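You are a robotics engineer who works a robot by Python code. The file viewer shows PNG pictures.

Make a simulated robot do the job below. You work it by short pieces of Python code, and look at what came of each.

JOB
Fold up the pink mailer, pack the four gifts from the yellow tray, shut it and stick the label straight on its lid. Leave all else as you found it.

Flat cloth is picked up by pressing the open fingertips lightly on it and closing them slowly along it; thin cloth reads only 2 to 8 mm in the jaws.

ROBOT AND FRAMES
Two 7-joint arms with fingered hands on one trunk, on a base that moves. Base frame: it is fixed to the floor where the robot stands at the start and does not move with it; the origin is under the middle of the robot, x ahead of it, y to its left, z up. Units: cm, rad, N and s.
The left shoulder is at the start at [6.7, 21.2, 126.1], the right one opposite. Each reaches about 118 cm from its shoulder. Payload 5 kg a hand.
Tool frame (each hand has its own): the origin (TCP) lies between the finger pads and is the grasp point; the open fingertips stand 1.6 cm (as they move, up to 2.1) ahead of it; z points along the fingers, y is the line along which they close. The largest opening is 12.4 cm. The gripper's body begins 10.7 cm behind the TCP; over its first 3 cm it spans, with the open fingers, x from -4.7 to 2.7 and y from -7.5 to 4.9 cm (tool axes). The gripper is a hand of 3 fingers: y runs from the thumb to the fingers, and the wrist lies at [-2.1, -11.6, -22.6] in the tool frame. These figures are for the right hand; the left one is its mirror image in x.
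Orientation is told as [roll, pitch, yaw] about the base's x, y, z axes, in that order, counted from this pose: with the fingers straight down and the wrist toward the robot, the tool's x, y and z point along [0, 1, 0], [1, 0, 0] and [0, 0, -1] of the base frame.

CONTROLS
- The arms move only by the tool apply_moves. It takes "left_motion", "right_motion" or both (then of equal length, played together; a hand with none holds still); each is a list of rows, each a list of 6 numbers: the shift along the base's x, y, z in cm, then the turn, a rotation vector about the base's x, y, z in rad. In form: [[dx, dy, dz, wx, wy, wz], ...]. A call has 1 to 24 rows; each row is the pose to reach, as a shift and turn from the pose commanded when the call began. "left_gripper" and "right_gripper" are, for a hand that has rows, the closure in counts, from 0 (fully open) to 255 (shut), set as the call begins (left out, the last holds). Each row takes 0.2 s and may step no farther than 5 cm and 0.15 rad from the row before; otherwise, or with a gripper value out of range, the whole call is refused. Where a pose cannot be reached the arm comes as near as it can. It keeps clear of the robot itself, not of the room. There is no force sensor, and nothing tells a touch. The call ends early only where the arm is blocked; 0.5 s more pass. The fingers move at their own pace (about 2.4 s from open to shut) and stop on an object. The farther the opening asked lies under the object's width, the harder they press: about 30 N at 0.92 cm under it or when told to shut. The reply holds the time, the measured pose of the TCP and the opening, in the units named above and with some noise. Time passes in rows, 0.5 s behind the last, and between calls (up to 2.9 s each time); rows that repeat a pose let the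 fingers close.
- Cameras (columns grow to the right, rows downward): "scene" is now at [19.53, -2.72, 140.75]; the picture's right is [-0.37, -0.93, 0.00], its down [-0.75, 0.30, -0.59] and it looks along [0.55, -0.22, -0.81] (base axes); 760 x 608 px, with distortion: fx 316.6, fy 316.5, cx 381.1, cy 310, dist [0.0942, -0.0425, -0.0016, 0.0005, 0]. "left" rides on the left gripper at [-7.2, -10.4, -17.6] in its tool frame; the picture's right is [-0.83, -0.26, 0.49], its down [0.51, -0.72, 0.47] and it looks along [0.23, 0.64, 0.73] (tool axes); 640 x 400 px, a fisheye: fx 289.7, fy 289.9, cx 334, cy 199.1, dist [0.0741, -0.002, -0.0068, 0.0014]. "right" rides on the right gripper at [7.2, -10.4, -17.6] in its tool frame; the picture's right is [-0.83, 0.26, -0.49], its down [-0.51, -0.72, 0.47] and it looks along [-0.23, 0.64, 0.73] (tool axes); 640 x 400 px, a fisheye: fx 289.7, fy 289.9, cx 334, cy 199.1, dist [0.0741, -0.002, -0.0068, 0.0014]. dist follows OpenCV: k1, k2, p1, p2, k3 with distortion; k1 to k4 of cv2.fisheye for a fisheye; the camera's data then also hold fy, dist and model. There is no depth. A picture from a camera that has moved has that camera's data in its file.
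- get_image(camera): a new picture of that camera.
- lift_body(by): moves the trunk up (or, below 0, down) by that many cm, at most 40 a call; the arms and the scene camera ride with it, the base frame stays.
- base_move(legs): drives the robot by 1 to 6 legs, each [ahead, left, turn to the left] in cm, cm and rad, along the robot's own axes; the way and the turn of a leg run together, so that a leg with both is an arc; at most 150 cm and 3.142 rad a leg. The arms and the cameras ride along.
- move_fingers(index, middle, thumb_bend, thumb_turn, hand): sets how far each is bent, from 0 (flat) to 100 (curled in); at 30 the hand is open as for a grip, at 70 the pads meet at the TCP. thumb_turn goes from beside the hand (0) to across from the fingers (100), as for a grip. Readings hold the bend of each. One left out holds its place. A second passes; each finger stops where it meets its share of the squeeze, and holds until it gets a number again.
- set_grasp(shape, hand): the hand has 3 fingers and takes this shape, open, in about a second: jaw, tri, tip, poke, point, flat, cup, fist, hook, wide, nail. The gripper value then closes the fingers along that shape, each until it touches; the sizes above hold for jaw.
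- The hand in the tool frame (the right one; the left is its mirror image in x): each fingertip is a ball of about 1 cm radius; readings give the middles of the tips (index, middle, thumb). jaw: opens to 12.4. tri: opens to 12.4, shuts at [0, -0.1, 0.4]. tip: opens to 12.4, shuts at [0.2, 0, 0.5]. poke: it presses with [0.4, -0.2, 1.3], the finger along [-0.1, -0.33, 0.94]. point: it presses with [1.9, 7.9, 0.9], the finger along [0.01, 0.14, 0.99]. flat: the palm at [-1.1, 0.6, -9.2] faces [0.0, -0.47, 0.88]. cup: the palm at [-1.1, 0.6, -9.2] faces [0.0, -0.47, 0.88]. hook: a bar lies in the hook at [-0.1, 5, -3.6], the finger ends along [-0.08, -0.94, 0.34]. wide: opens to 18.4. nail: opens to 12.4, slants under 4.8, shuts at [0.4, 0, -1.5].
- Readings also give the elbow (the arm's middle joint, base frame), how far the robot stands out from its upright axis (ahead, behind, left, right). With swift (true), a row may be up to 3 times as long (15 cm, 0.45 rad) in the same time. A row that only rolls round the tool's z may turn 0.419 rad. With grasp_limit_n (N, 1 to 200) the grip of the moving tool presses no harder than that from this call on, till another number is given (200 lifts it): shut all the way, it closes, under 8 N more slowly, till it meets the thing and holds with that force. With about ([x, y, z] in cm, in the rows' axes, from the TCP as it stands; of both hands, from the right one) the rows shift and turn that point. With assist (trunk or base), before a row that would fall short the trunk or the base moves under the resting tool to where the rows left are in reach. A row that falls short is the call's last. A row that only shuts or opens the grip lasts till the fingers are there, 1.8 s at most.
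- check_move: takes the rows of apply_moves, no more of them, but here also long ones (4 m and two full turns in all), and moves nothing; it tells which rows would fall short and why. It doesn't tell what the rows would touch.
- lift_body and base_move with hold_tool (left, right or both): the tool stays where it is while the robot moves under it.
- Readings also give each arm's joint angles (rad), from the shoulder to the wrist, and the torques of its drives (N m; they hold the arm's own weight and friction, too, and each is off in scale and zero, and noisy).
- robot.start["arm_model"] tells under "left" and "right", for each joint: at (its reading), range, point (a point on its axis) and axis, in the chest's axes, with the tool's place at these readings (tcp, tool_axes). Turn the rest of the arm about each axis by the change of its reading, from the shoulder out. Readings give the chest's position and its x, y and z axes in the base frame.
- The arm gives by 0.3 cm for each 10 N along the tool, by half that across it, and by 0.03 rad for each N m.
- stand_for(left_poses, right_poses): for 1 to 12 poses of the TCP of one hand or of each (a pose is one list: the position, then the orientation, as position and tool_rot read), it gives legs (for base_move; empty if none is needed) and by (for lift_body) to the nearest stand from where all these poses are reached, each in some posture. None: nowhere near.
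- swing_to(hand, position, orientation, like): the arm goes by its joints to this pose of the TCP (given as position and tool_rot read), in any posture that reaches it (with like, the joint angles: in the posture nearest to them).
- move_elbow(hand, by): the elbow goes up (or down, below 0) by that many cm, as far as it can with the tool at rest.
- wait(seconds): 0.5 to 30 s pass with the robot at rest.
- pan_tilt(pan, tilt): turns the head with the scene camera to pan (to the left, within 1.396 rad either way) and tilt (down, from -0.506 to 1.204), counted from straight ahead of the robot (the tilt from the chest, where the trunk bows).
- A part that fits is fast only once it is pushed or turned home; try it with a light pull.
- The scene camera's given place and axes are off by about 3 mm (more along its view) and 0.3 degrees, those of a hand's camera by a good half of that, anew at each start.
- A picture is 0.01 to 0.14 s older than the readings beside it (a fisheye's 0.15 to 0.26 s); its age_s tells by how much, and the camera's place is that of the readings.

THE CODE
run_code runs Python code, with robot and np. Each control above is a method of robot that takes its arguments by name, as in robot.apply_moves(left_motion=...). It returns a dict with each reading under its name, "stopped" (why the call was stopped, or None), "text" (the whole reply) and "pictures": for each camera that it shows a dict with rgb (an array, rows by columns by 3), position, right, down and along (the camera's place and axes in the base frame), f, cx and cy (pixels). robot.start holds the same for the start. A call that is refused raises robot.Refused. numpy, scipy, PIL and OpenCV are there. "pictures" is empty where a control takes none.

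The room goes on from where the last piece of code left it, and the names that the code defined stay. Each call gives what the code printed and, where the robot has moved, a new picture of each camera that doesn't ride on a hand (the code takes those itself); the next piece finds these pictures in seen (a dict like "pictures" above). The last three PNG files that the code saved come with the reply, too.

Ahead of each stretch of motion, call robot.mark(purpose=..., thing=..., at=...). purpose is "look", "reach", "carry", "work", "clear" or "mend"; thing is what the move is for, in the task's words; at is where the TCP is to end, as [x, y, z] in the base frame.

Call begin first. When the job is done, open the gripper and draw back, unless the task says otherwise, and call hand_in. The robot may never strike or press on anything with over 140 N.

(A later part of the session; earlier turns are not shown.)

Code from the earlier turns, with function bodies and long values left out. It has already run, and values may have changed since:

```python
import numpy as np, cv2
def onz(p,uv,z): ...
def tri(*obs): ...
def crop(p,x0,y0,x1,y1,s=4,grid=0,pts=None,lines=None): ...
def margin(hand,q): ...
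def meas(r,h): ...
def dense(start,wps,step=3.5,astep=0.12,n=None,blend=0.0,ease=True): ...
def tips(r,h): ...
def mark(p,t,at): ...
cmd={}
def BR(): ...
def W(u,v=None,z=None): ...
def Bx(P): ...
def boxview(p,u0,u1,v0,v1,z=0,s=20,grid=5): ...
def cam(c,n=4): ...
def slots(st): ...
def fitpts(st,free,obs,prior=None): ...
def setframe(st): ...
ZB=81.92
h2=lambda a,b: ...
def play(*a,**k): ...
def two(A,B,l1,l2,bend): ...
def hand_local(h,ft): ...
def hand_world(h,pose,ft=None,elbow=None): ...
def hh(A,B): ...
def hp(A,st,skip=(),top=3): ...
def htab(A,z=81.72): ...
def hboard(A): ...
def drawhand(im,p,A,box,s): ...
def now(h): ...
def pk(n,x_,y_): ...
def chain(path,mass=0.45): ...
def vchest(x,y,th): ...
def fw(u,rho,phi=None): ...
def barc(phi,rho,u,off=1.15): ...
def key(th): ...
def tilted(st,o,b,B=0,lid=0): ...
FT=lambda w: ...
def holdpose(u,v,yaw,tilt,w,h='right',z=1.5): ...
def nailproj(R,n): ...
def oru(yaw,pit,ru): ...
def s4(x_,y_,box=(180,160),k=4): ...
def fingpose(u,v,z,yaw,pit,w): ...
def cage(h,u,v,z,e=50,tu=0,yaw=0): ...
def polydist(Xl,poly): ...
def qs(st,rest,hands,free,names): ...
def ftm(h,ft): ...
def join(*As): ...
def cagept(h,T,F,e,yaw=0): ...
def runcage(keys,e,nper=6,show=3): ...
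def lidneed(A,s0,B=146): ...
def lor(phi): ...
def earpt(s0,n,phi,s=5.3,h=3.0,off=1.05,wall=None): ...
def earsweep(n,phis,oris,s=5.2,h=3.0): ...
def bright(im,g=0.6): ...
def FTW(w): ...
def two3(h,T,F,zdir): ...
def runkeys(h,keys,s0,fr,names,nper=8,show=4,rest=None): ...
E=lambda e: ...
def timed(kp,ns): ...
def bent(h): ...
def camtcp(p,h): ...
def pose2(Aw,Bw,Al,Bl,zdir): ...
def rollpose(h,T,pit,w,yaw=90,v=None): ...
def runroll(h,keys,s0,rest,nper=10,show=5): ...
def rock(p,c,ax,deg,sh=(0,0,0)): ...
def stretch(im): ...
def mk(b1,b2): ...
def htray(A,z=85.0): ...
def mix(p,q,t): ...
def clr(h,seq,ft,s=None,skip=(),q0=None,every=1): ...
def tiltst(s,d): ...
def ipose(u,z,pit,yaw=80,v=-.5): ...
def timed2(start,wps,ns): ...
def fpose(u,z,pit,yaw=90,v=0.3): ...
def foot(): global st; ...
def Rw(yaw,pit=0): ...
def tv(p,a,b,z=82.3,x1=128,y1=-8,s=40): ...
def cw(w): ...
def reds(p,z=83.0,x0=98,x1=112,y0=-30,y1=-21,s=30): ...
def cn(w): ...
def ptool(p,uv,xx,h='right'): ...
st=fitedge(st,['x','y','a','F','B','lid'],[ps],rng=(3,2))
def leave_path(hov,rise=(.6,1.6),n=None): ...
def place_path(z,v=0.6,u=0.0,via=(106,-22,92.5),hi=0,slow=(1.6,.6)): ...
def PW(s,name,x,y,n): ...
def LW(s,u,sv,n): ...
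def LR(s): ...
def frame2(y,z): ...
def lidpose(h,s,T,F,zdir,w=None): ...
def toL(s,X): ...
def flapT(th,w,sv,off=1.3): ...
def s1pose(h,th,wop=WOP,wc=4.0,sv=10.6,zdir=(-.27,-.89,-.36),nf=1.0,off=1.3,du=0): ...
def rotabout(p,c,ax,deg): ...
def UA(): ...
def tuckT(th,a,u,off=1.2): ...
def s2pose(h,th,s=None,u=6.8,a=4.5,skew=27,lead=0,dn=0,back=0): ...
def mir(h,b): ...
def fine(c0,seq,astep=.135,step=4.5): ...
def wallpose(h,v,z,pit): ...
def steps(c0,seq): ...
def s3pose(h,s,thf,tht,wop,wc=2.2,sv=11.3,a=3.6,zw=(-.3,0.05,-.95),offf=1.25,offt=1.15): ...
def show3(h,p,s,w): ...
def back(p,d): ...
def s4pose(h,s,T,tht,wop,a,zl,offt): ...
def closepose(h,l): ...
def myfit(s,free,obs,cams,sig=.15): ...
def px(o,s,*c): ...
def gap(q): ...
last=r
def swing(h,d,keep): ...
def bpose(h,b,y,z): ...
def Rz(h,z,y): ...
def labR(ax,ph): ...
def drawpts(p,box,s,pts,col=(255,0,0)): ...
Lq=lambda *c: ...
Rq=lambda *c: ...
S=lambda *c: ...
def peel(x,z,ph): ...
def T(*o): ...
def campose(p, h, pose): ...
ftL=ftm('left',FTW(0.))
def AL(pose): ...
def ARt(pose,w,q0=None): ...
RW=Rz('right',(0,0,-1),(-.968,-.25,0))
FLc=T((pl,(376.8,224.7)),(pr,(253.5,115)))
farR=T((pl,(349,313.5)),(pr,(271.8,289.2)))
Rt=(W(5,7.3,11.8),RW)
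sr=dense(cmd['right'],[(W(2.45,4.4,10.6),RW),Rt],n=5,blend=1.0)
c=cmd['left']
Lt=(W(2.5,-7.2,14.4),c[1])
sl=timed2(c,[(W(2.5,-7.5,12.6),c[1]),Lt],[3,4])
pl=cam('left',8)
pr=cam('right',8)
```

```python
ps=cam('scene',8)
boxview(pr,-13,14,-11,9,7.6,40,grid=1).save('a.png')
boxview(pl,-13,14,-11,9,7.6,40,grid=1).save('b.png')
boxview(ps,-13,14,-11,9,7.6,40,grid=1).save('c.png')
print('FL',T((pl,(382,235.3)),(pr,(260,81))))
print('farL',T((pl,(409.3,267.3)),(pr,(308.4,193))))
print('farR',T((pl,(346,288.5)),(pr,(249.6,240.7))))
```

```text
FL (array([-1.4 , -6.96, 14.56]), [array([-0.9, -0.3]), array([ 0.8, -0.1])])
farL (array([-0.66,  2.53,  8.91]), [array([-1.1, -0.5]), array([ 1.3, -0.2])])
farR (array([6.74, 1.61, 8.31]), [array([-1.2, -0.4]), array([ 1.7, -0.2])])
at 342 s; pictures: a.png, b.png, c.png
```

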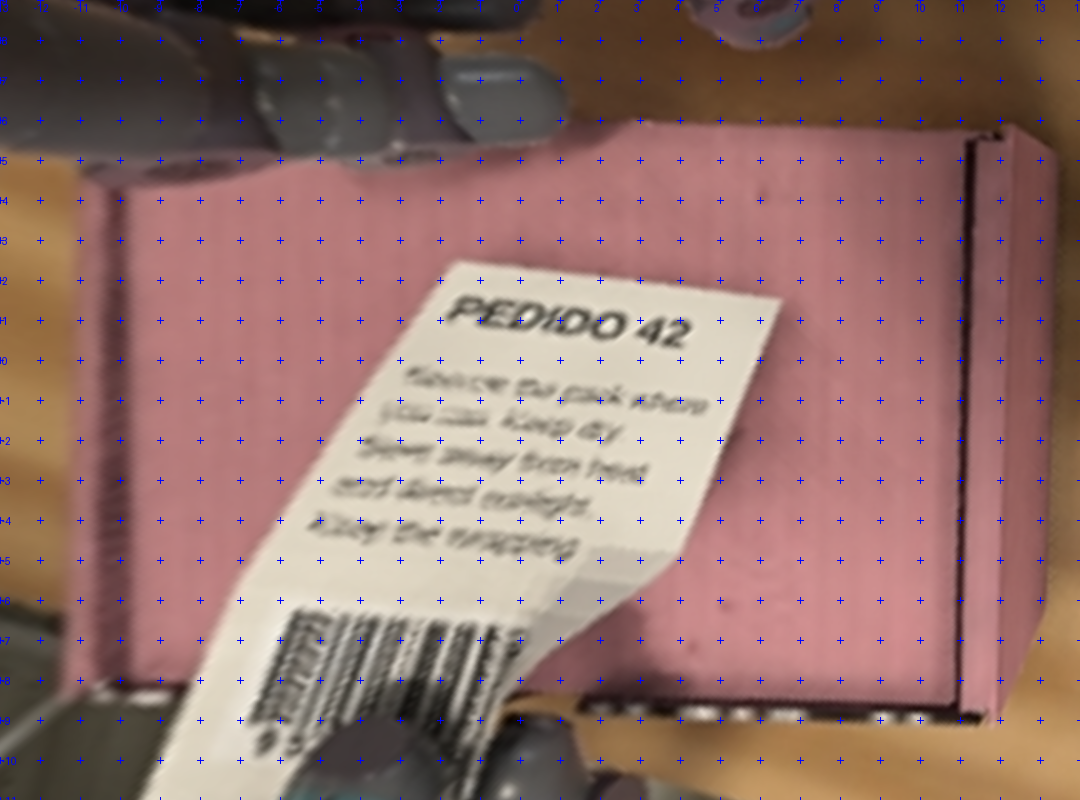

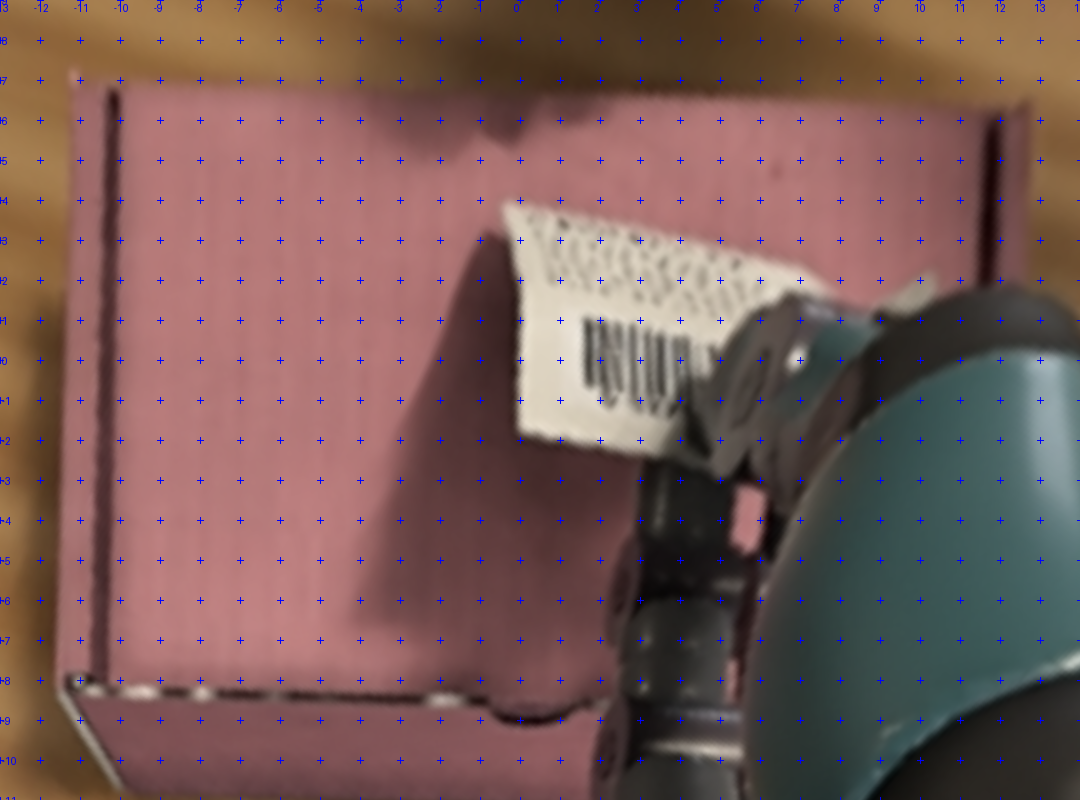

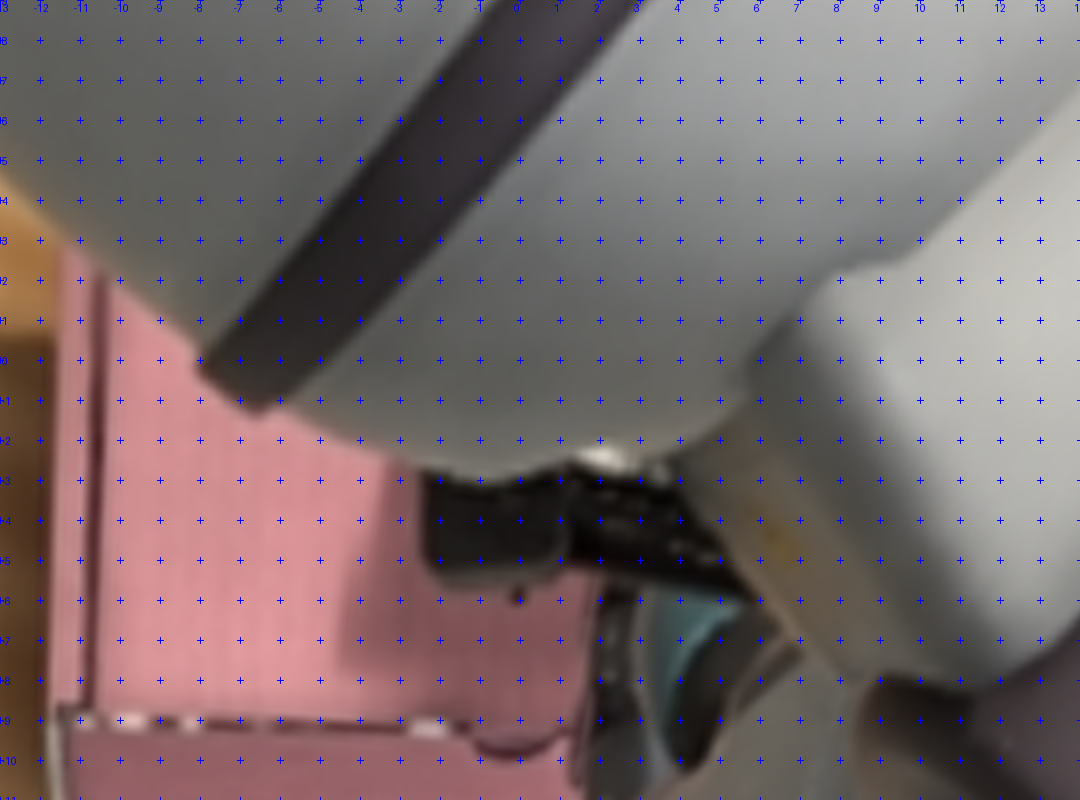

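```python
crop(pr,90,70,370,370,4,grid=10).save('a.png')
crop(pl,290,70,520,340,4,grid=10).save('b.png')
crop(ps,345,320,455,405,9,grid=10).save('c.png')
```

```text
at 342 s; pictures: a.png, b.png, c.png
```

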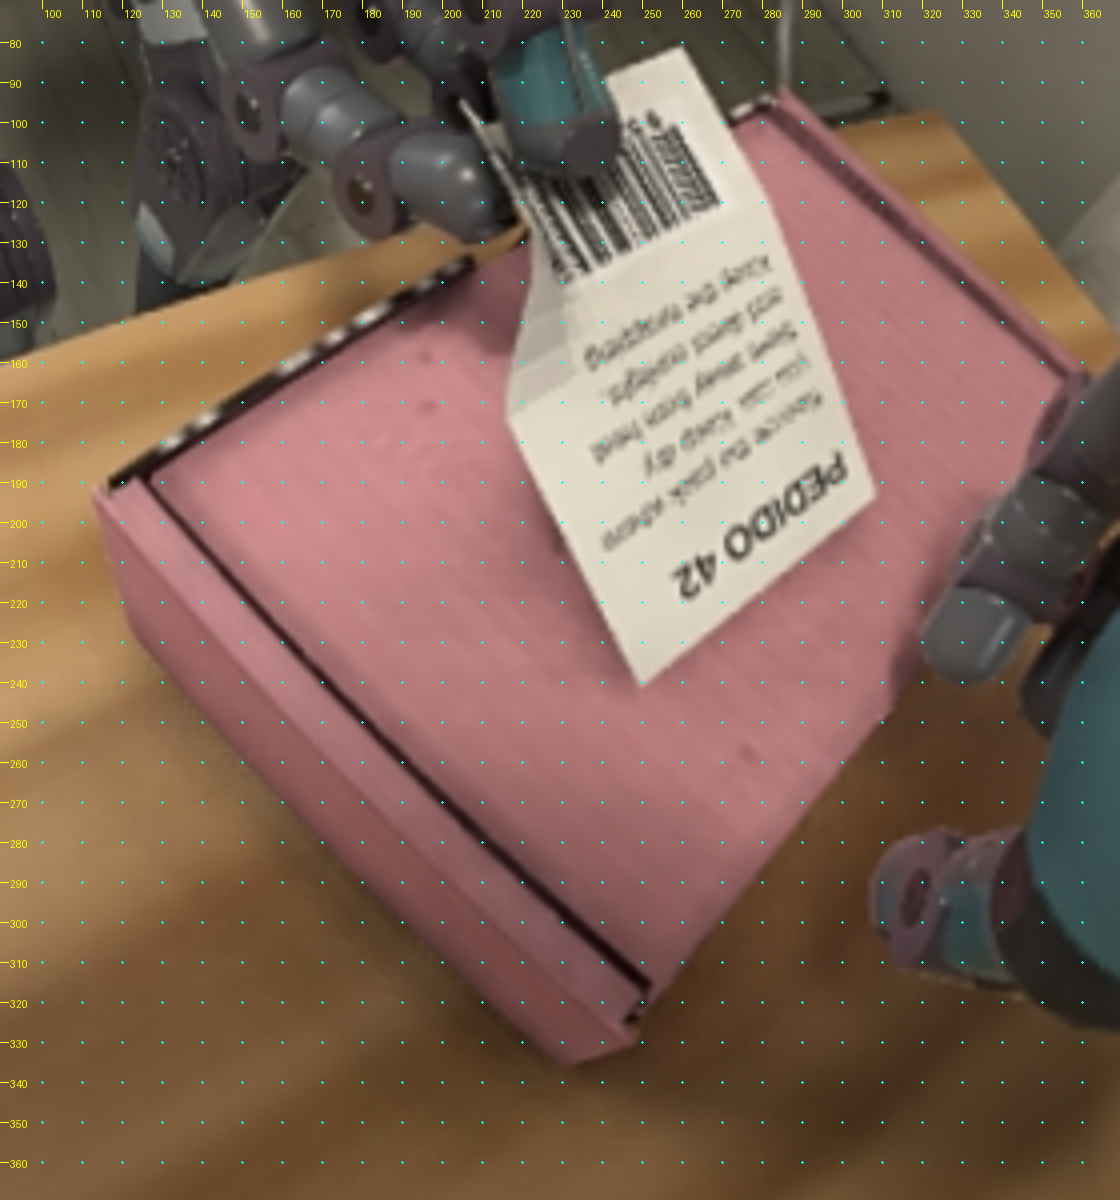

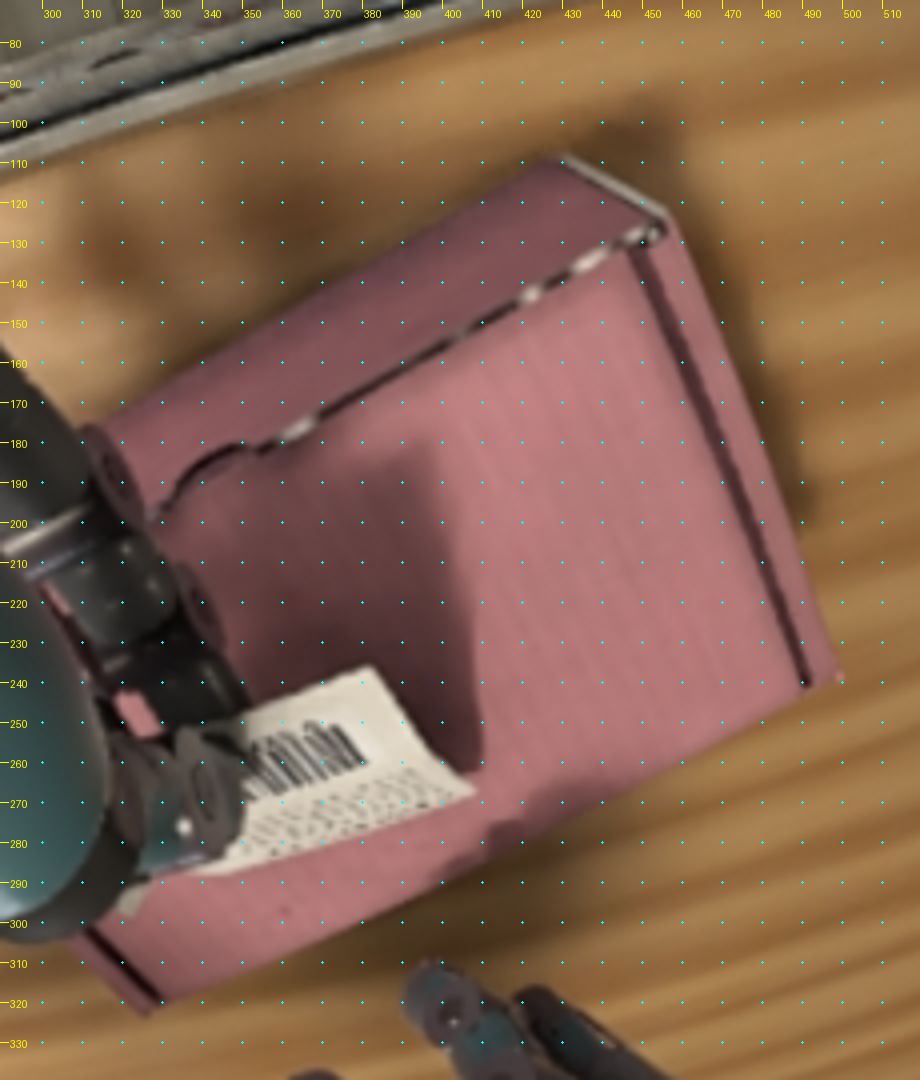

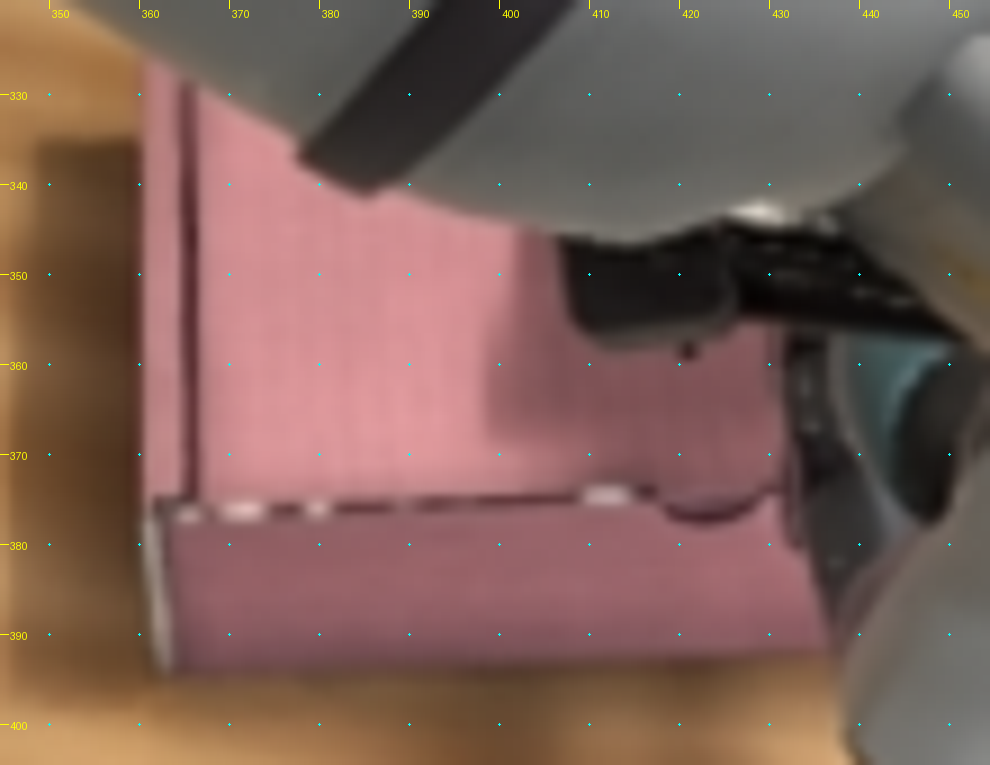

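```python
obs=[(pr,(126,189),(10.57,-7.05)),(pr,(252,316),(10.57,7.3)),(pr,(281,98),(-10.57,-7.05)),(pl,(448,131),(-10.57,-7.05)),(pl,(491.5,241.5),(-10.57,7.3)),(pl,(329,320),(10.57,7.3))]
for p,uv,m in obs: print(m,Bx(onz(p,uv,ZB+7.7)).round(2))
def fitlid(obs,z=7.7):
    A=np.array([onz(p,uv,ZB+z)[:2] for p,uv,m in obs]); M=np.array([m for _,_,m in obs])
    a0,m0=A.mean(0),M.mean(0); H=(M-m0).T@(A-a0); ang=np.arctan2(H[0,1]-H[1,0],H[0,0]+H[1,1])
    R2=np.array([[np.cos(ang),-np.sin(ang)],[np.sin(ang),np.cos(ang)]]); t=a0-R2@m0
    return t,np.degrees(ang),np.abs((M@R2.T+t)-A).max()
print(fitlid(obs),fitlid(obs[:3]),fitlid(obs[3:]))
fL=np.array(tri((pl,(409.3,267.3)),(pr,(308.4,193)))[0] if isinstance(tri((pl,(409.3,267.3)),(pr,(308.4,193))),tuple) else tri((pl,(409.3,267.3)),(pr,(308.4,193))))
def TW(*o):
    r=tri(*o); return np.array(r[0] if isinstance(r,tuple) else r)
fL=TW((pl,(409.3,267.3)),(pr,(308.4,193))); fR=TW((pl,(346,288.5)),(pr,(249.6,240.7))); FL_=TW((pl,(382,235.3)),(pr,(260,81))); kL=TW((pl,(395.5,257.5)),(pr,(283,121)))
t,ang,_=fitlid(obs)
st['x'],st['y'],st['a']=t[0],t[1],ang; setframe(st)
for n_,X in [('fL',fL),('fR',fR),('FL',FL_),('kL',kL),('tcp',meas(last,'left')[0])]: print(n_,Bx(X).round(2))
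print(T((pl,(395.5,257.5)),(pr,(283,121))), np.linalg.norm(fL-kL),np.linalg.norm(FL_-kL),np.linalg.norm(fL-fR))
```

```text
(10.57, -7.05) [10.89 -8.58  7.7 ]
(10.57, 7.3) [11.24  5.48  7.7 ]
(-10.57, -7.05) [-9.74 -7.88  7.7 ]
(-10.57, -7.05) [-10.51  -8.09   7.7 ]
(-10.57, 7.3) [-10.13   6.67   7.7 ]
(10.57, 7.3) [11.84  5.91  7.7 ]
(array([ 62.88, -19.6 ]), np.float64(13.806561696619974), np.float64(0.444150695955301)) (array([ 62.98, -19.66]), np.float64(13.944556680460172), np.float64(0.31330732234004444)) (array([ 62.77, -19.56]), np.float64(13.707725442139708), np.float64(0.46999305855642604))
fL [-1.38  3.69  8.91]
fR [6.06 3.02 8.31]
FL [-1.81 -5.81 14.56]
kL [-1.52 -2.1  13.2 ]
tcp [ 2.07 -6.11 14.41]
(array([-1.52, -2.1 , 13.2 ]), [array([-0.4, -0.2]), array([ 0.4, -0.1])]) 7.212364535717467 3.9625370466580963 7.489124498839799
at 342 s; pictures: none, as the robot has not moved
```

```python
def labframe(fL,fR,kL):
    ex=fR-fL; ex/=np.linalg.norm(ex); ey=fL-kL; ey=ey-ex*(ex@ey); ey/=np.linalg.norm(ey); return np.array([ex,ey,np.cross(ex,ey)]).T
F0=labframe(fL,fR,kL); sl_=np.arcsin(-F0[2,1])
exd=BR()[:,0]; eyd=BR()[:,1]*np.cos(sl_)-np.array([0,0,1.])*np.sin(sl_); F1=np.array([exd,eyd,np.cross(exd,eyd)]).T
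dR=F1@F0.T; m0=(fL+fR)/2; m1=W(2.0,5.7,8.6)
c=cmd['left']; Lt=(m1+dR@(c[0]-m0),dR@c[1])
print(np.degrees(sl_),Bx(Lt[0]).round(2),(BR().T@Lt[1]).round(3))
mid=mix(c,Lt,.5); mid=(mid[0]+np.array([0,0,.3]),mid[1])
sl=timed2(c,[mid,Lt],[2,2])
clr('left',sl[-1:],ftL); print(hh(now('right'),AL(Lt)))
mark('mend','label',Lt[0])
r=play(left=sl)
pl=cam('left',8); pr=cam('right',8)
crop(pr,190,70,370,340,4,grid=10).save('a.png')
crop(pl,300,195,510,330,5,grid=10).save('b.png')
```

```text
36.570399961419845 [ 2.14 -3.58 14.4 ] [[ 0.99  0.12 -0.08]
 [ 0.13 -0.4   0.91]
 [ 0.08 -0.91 -0.41]]
0 [ 2.1 -3.6 14.4] ik 0.0 m 0.32 3 [(4.3, 'index', 'lid'), (4.5, 'index', 'F')] tab (11.8, 'index') tray (25.3, 'palm') brd (30.0, 'middle')
(6.9, 'index', 'thumb')
left P [ 65.8  -22.72  96.6 ] rpy [ 11.1  64.8 -59. ] err [-0.01 -0.15  0.28] [-0.3 -0.3 -0.2] w 0.1 elb [ 32. -30. 134.] marg 0.31
at 343 s; pictures: scene, a.png, b.png
```

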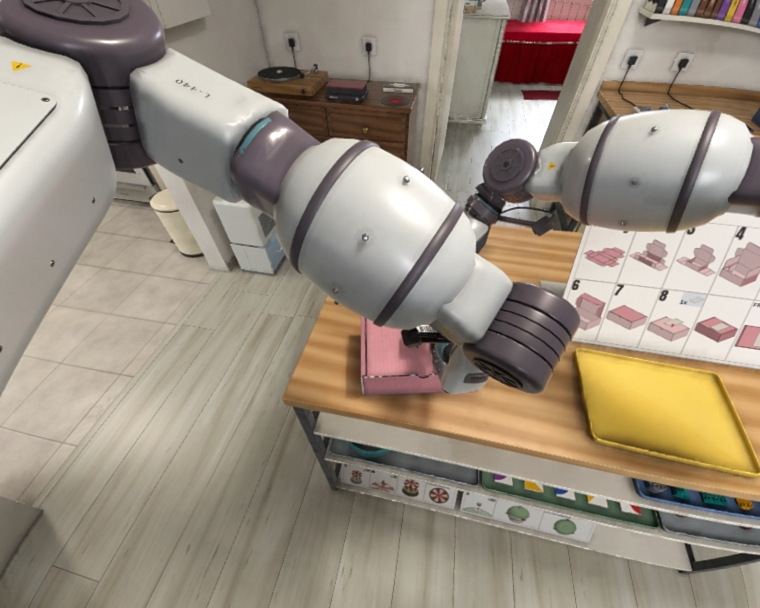

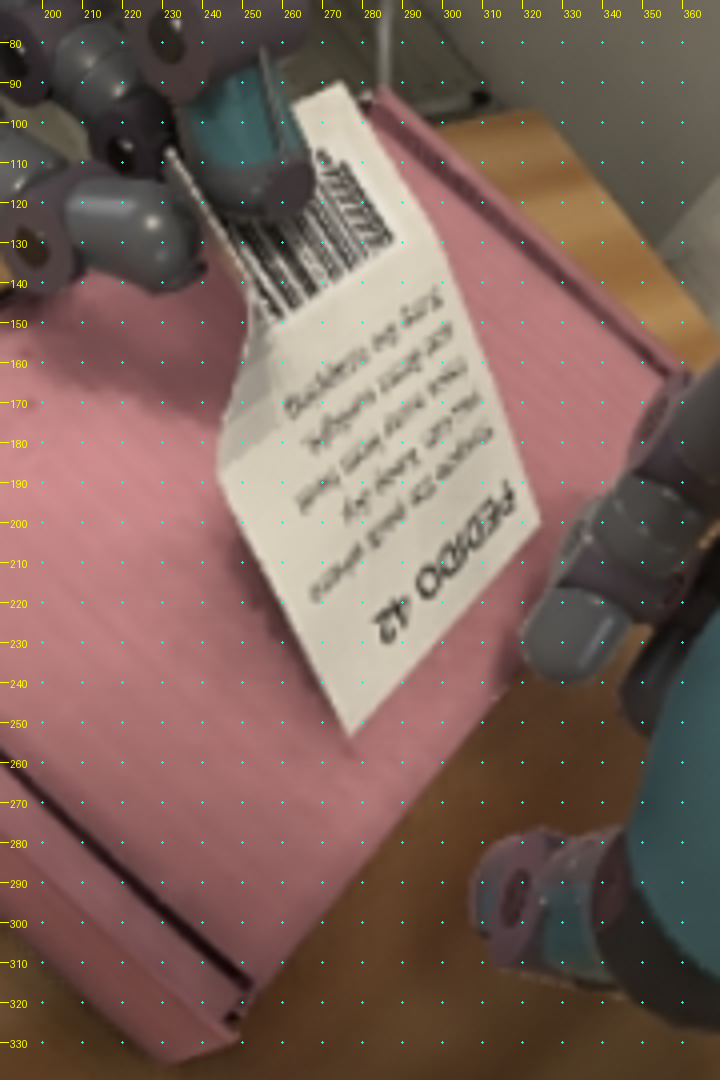

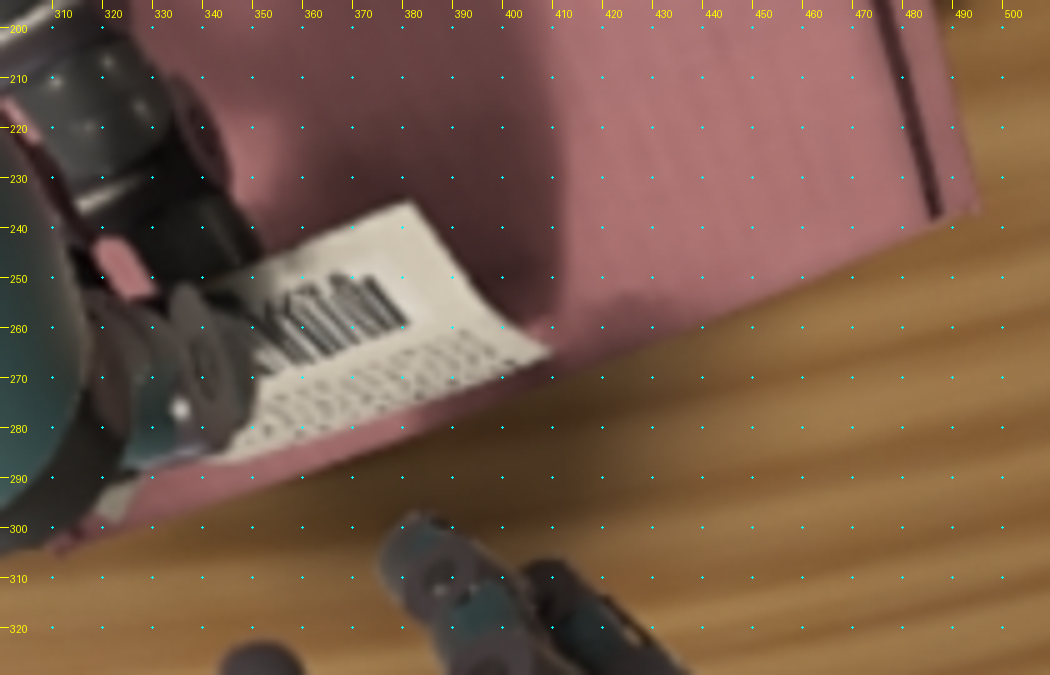

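```python
print('lid BL',T((pl,(486.7,238.3)),(pr,(359,165))),'BR',T((pl,(314,302.3)),(pr,(252,316))))
print('L back',Bx(onz(pl,(486.7,238.3),ZB+7.7)).round(2),Bx(onz(pl,(314,302.3),ZB+7.7)).round(2),'R',Bx(onz(pr,(252,316),ZB+7.7)).round(2),Bx(onz(pr,(314,243),ZB+7.7)).round(2))
fL=TW((pl,(410.6,265)),(pr,(324.7,200))); fR=TW((pl,(345.5,287)),(pr,(276.7,254))); kL=TW((pl,(395.5,255.5)),(pr,(298,128))); FL_=TW((pl,(381.7,234.3)),(pr,(274.5,89.7)))
for n_,X in [('fL',fL),('fR',fR),('FL',FL_),('kL',kL),('tcp',meas(last,'left')[0])]: print(n_,Bx(X).round(2))
print(np.linalg.norm(fL-kL),np.linalg.norm(FL_-kL),np.linalg.norm(fL-fR))
c=cmd['left']; ua=BR()[:,0]
def pit(dp): return rotabout(c,c[0],ua,-dp)[1]
print((BR().T@pit(14))[:,2].round(2))
for dp,b in [(0,(2.14,-3.6,13.5)),(3,(2.14,-4.2,12.3)),(8,(2.14,-4.6,11.1)),(14,(2.14,-4.85,10.0))]:
    clr('left',[(W(*b),pit(dp))],ftL)
Lc=(W(2.14,-4.85,10.0),pit(14))
for nm,R_ in [('RV',Rz('right',(0,0,-1),(-1,0,0))),('RW',Rz('right',(0,0,-1),(-.968,-.25,0))),('t12',Rz('right',(0,-.21,-1),(-1,0,0))),('t20',Rz('right',(0,-.36,-1),(-1,0,0))),('Y+',Rz('right',(0,-.2,-1),(-.97,.25,0)))]:
    for b in [(2,1.5,8.9),(2,.5,8.9),(2,-.3,8.9)]:
        for w in (0.3,3.0):
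            A,q,e=ARt((W(*b),R_),w); print(nm,b,w,hh(A,AL(Lc)),margin('right',q).min().round(2),end=' | ')
        print()
```

```text
lid BL (array([-10.51,   5.63,   8.41]), [array([-3.5, -2.5]), array([ 3.7, -0.9])]) BR (array([10.45,  7.03,  7.97]), [array([-0.8, -0.4]), array([ 1.5, -0.1])])
L back [-11.     6.87   7.7 ] [10.58  7.41  7.7 ] R [10.45  6.98  7.7 ] [1.72 7.11 7.7 ]
fL [-2.19  5.26  8.78]
fR [5.47 5.34 8.68]
FL [-1.99 -4.27 14.7 ]
kL [-1.98 -0.73 13.33]
tcp [ 2.09 -3.73 14.68]
7.533158887021691 3.7931123991410045 7.657833769926256
[-0.08  0.78 -0.62]
0 [ 2.1 -3.6 13.5] ik 0.0 m 0.32 3 [(3.4, 'index', 'lid'), (3.6, 'index', 'F')] tab (10.9, 'index') tray (24.8, 'palm') brd (29.8, 'middle')
0 [ 2.1 -4.2 12.3] ik 0.0 m 0.33 3 [(2.3, 'index', 'lid'), (2.5, 'index', 'tuck')] tab (9.8, 'index') tray (24.4, 'palm') brd (29.6, 'middle')
0 [ 2.1 -4.6 11.1] ik 0.0 m 0.36 3 [(1.3, 'index', 'lid'), (1.4, 'index', 'F')] tab (8.8, 'index') tray (24.3, 'palm') brd (29.4, 'middle')
0 [ 2.1 -4.8 10. ] ik 0.0 m 0.39 3 [(0.4, 'index', 'lid'), (0.4, 'index', 'tuck')] tab (7.9, 'index') tray (24.2, 'palm') brd (29.2, 'middle')
RV (2, 1.5, 8.9) 0.3 (2.9, 'index', 'thumb') 0.53 | RV (2, 1.5, 8.9) 3.0 (3.5, 'index', 'thumb') 0.53 | 
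RV (2, 0.5, 8.9) 0.3 (2.1, 'index', 'thumb') 0.52 | RV (2, 0.5, 8.9) 3.0 (2.7, 'index', 'thumb') 0.52 | 
RV (2, -0.3, 8.9) 0.3 (1.4, 'index', 'thumb') 0.5 | RV (2, -0.3, 8.9) 3.0 (2.2, 'index', 'thumb') 0.5 | 
RW (2, 1.5, 8.9) 0.3 (2.3, 'index', 'thumb') 0.61 | RW (2, 1.5, 8.9) 3.0 (2.7, 'index', 'thumb') 0.61 | 
RW (2, 0.5, 8.9) 0.3 (1.5, 'index', 'thumb') 0.6 | RW (2, 0.5, 8.9) 3.0 (2.1, 'index', 'thumb') 0.6 | 
RW (2, -0.3, 8.9) 0.3 (1.0, 'index', 'thumb') 0.57 | RW (2, -0.3, 8.9) 3.0 (1.6, 'index', 'thumb') 0.57 | 
t12 (2, 1.5, 8.9) 0.3 (2.9, 'index', 'thumb') 0.58 | t12 (2, 1.5, 8.9) 3.0 (3.4, 'index', 'thumb') 0.58 | 
t12 (2, 0.5, 8.9) 0.3 (2.0, 'index', 'thumb') 0.57 | t12 (2, 0.5, 8.9) 3.0 (2.6, 'index', 'thumb') 0.57 | 
t12 (2, -0.3, 8.9) 0.3 (1.4, 'index', 'thumb') 0.57 | t12 (2, -0.3, 8.9) 3.0 (2.0, 'index', 'thumb') 0.57 | 
t20 (2, 1.5, 8.9) 0.3 (2.8, 'index', 'thumb') 0.6 | t20 (2, 1.5, 8.9) 3.0 (3.3, 'index', 'thumb') 0.6 | 
t20 (2, 0.5, 8.9) 0.3 (2.0, 'index', 'thumb') 0.59 | t20 (2, 0.5, 8.9) 3.0 (2.5, 'index', 'thumb') 0.59 | 
t20 (2, -0.3, 8.9) 0.3 (1.3, 'index', 'thumb') 0.58 | t20 (2, -0.3, 8.9) 3.0 (1.9, 'index', 'thumb') 0.58 | 
Y+ (2, 1.5, 8.9) 0.3 (3.2, 'thumb', 'thumb') 0.44 | Y+ (2, 1.5, 8.9) 3.0 (3.5, 'thumb', 'thumb') 0.44 | 
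Y+ (2, 0.5, 8.9) 0.3 (2.3, 'thumb', 'thumb') 0.42 | Y+ (2, 0.5, 8.9) 3.0 (2.6, 'thumb', 'middle') 0.42 | 
Y+ (2, -0.3, 8.9) 0.3 (1.7, 'thumb', 'thumb') 0.4 | Y+ (2, -0.3, 8.9) 3.0 (1.8, 'thumb', 'middle') 0.4 |
at 343 s; pictures: none, as the robot has not moved
```

```python
wp=[(W(2.2,-3.35,13.5),pit(0)),(W(2.2,-3.9,12.3),pit(3)),(W(2.2,-4.2,11.1),pit(9)),(W(2.2,-4.25,10.0),pit(17))]
sl=timed2(c,wp,[2,2,2,3])
clr('left',sl[-3:],ftL); print(steps(c,sl))
mark('carry','label',sl[-1][0])
r=play(left=sl)
pl=cam('left',8); pr=cam('right',8)
crop(pr,170,90,370,340,4,grid=10).save('a.png')
boxview(pr,-12,13,-9,9,7.7,40,grid=1).save('b.png')
boxview(pl,-12,13,-9,9,7.7,40,grid=1).save('c.png')
print(Bx(np.array(tips(last,'left'))).round(2),Bx(meas(last,'left')[0]).round(2))
```

```text
0 [ 2.2 -4.2 10.7] ik 0.0 m 0.39 3 [(1.1, 'index', 'lid'), (1.2, 'index', 'tuck')] tab (8.6, 'index') tray (24.4, 'palm') brd (29.1, 'middle')
1 [ 2.2 -4.2 10.4] ik 0.0 m 0.4 3 [(0.8, 'index', 'lid'), (0.9, 'index', 'tuck')] tab (8.3, 'index') tray (24.5, 'palm') brd (29.0, 'middle')
2 [ 2.2 -4.3 10. ] ik 0.0 m 0.42 3 [(0.6, 'index', 'lid'), (0.7, 'index', 'tuck')] tab (8.1, 'index') tray (24.6, 'palm') brd (29.0, 'middle')
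[0.66 0.05]
left P [ 66.1  -23.48  91.97] rpy [  3.6  48.5 -65.4] err [ 0.07 -0.28  0.05] [-0.1 -0.2 -0.2] w 0.01 elb [ 29. -30. 130.] marg 0.42
[[ 1.5  -4.82  9.12]
 [ 3.89 -4.47  9.36]
 [ 2.13 -3.75 10.55]] [ 2.2  -4.54 10.05]
at 346 s; pictures: scene, a.png, b.png, c.png
```

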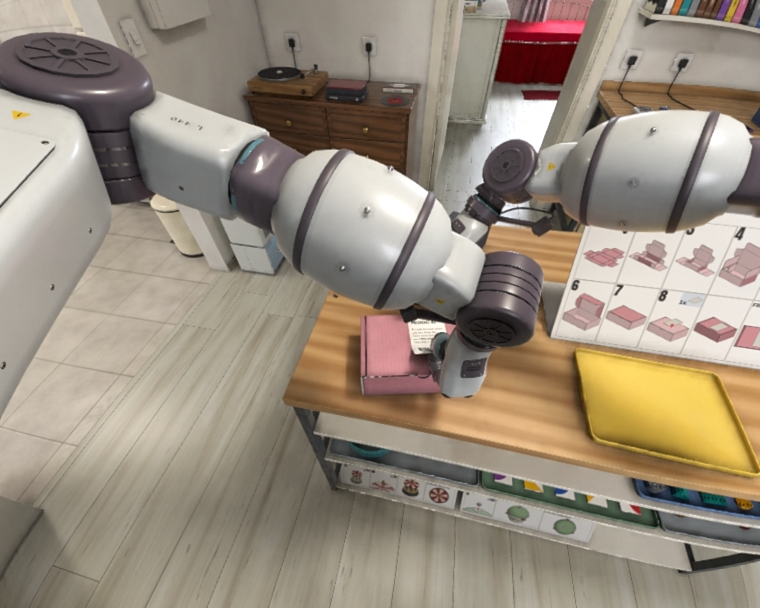

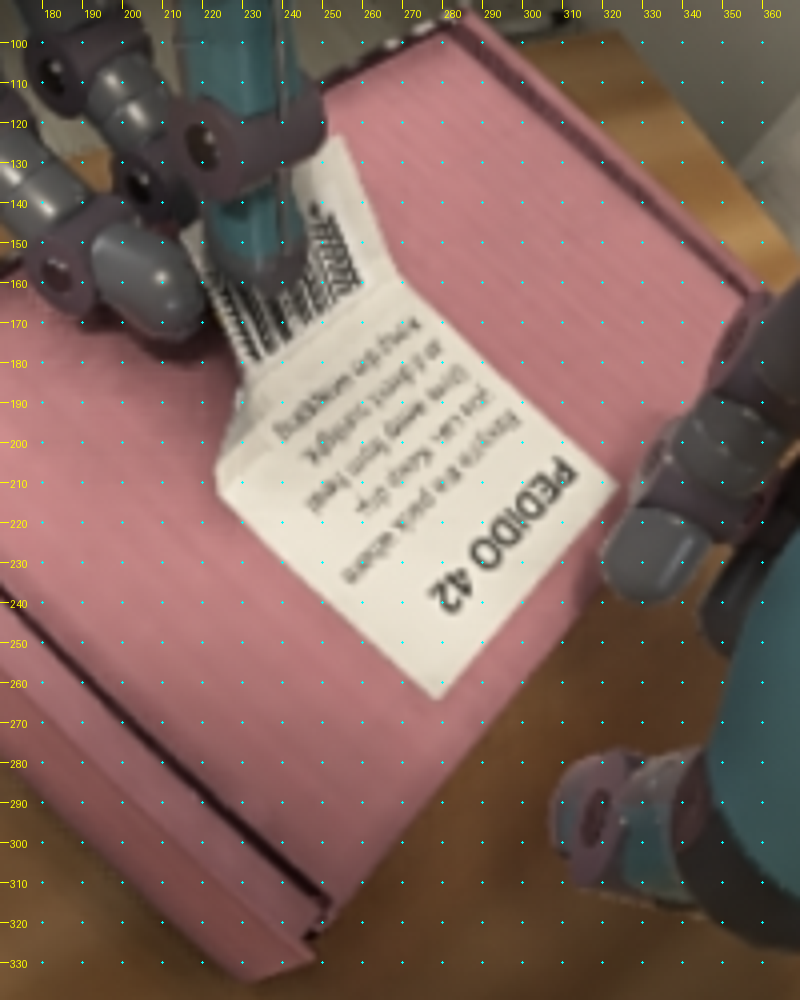

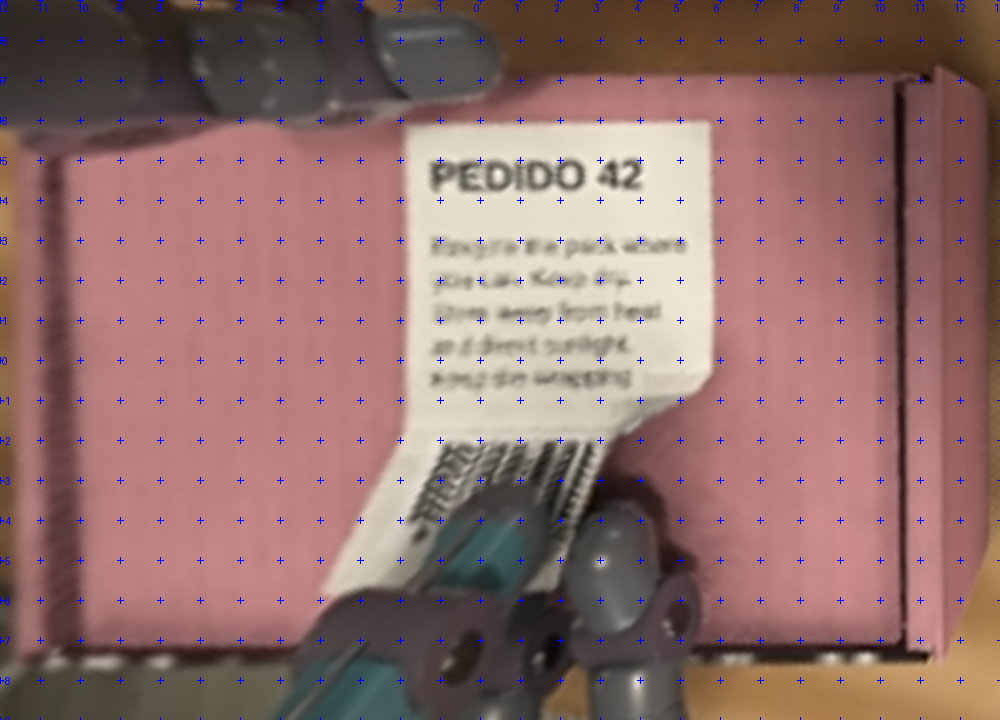

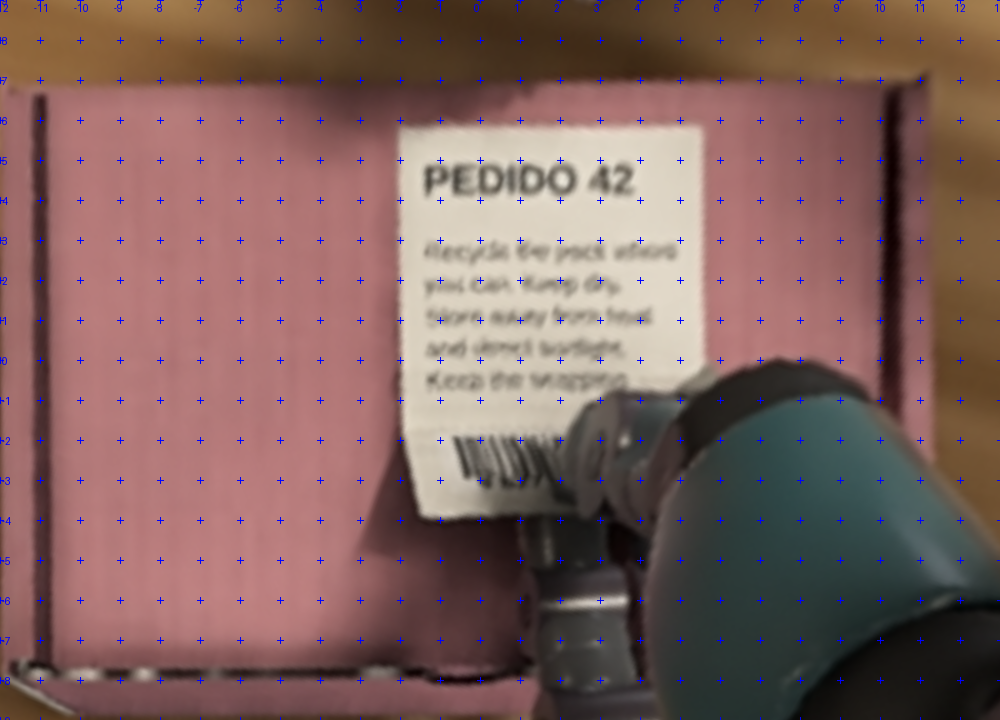

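```python
RV=Rz('right',(-.025,0,-1),(-1,0,.025))
def Pd(u,v,z): return (W(u,v,z),RV)
c=cmd['right']
sr=dense(c,[Pd(1.85,3.6,10.4),Pd(1.85,3.6,9.3)],n=4,blend=.6)+timed2(Pd(1.85,3.6,9.3),[Pd(1.85,3.6,8.4),Pd(1.85,3.6,8.4),Pd(1.85,3.6,9.7),Pd(1.85,1.8,10.3),Pd(1.85,0,9.8),Pd(1.85,0,8.4)],[2,2,2,1,1,3])
print(steps(c,sr),[hh(ARt(p_,3.2)[0],now('left'))[0] for p_ in sr])
tq0=np.array(last['right_joint torques'])
mark('work','label',sr[-1][0])
r=play(right=sr)
print(Bx(np.array(tips(r,'right'))).round(2),r['right_bend']); print(np.array(r['right_joint torques'])-tq0)
pl=cam('left',8); pr=cam('right',8)
crop(pr,190,120,420,350,4,grid=0).save('a.png')
boxview(pr,-12,13,-9,9,7.7,40,grid=1).save('b.png')
boxview(pl,-12,13,-9,9,7.7,40,grid=1).save('c.png')
```

```text
[1.9 0.1] [7.3, 6.3, 5.3, 5.2, 5.1, 5.1, 5.1, 5.1, 5.2, 5.1, 3.4, 2.1, 2.3, 2.5, 2.5]
right P [ 64.71 -19.12  91.14] rpy [  -0.1   -1.1 -166.3] err [0.03 0.04 0.82] [ 0.2 -0.3 -0.1] w 3.36 elb [114. -29. 130.] marg 0.51
[[-0.62 -0.92  8.77]
 [-0.67  1.65  8.81]
 [ 4.46  0.01  8.88]] [60.0, 60.0, 59.0, 100.0]
[-15.87  -1.68  -5.3    0.47  -1.19  -0.04  -0.15]
at 349 s; pictures: scene, a.png, b.png, c.png
```

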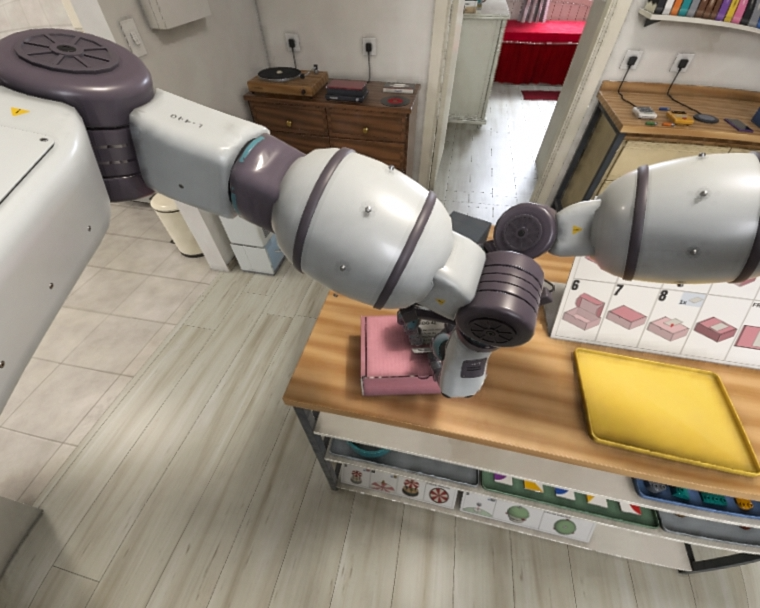

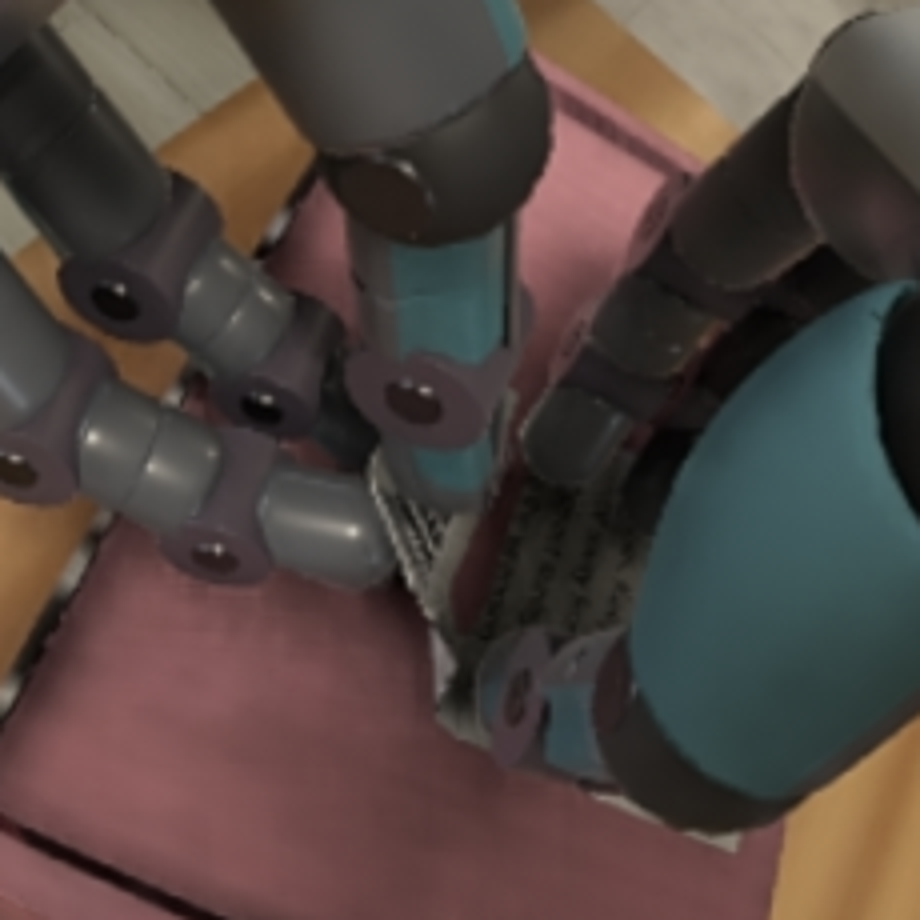

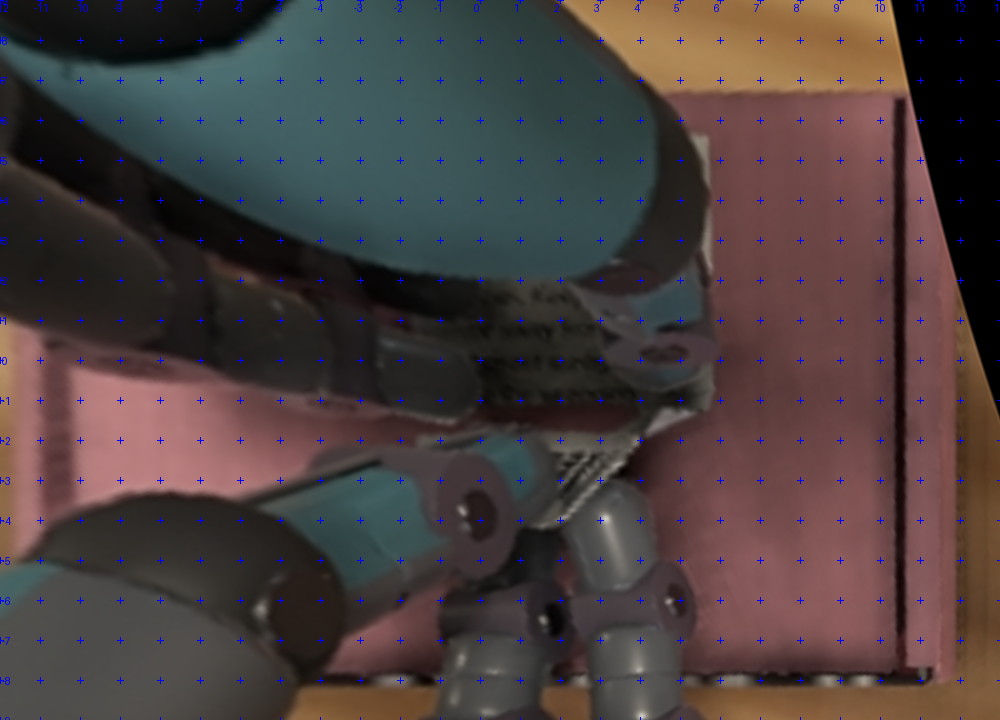

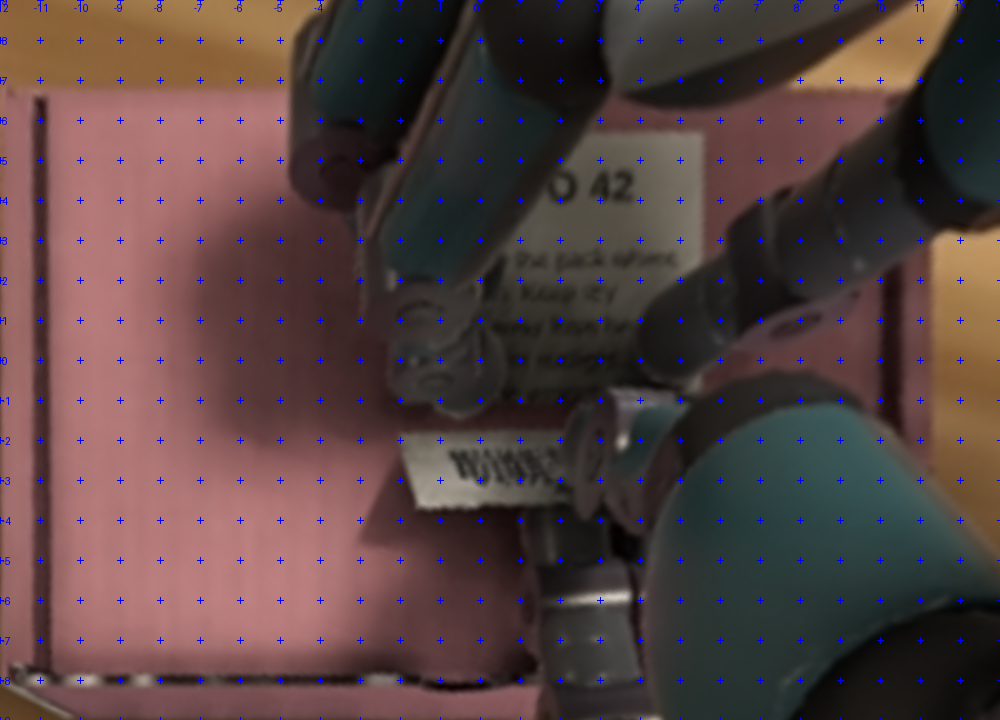

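```python
mark('clear','label',cmd['left'][0])
r=robot.move_fingers(thumb_bend=64,hand='left'); last=r
print(r['stopped'],r['left_bend'],Bx(np.array(tips(r,'left'))).round(2),Bx(meas(r,'right')[0]).round(2))
pl=cam('left',8); pr=cam('right',8)
crop(pr,190,120,420,350,4,grid=0).save('a.png')
boxview(pl,-12,13,-9,9,7.7,40,grid=1).save('c.png')
```

```text
None [70.0, 71.0, 66.0, 100.0] [[ 1.45 -4.75  9.29]
 [ 3.79 -4.26  9.33]
 [ 1.95 -3.02 11.27]] [ 1.78 -0.01  9.24]
at 351 s; pictures: scene, a.png, c.png
```

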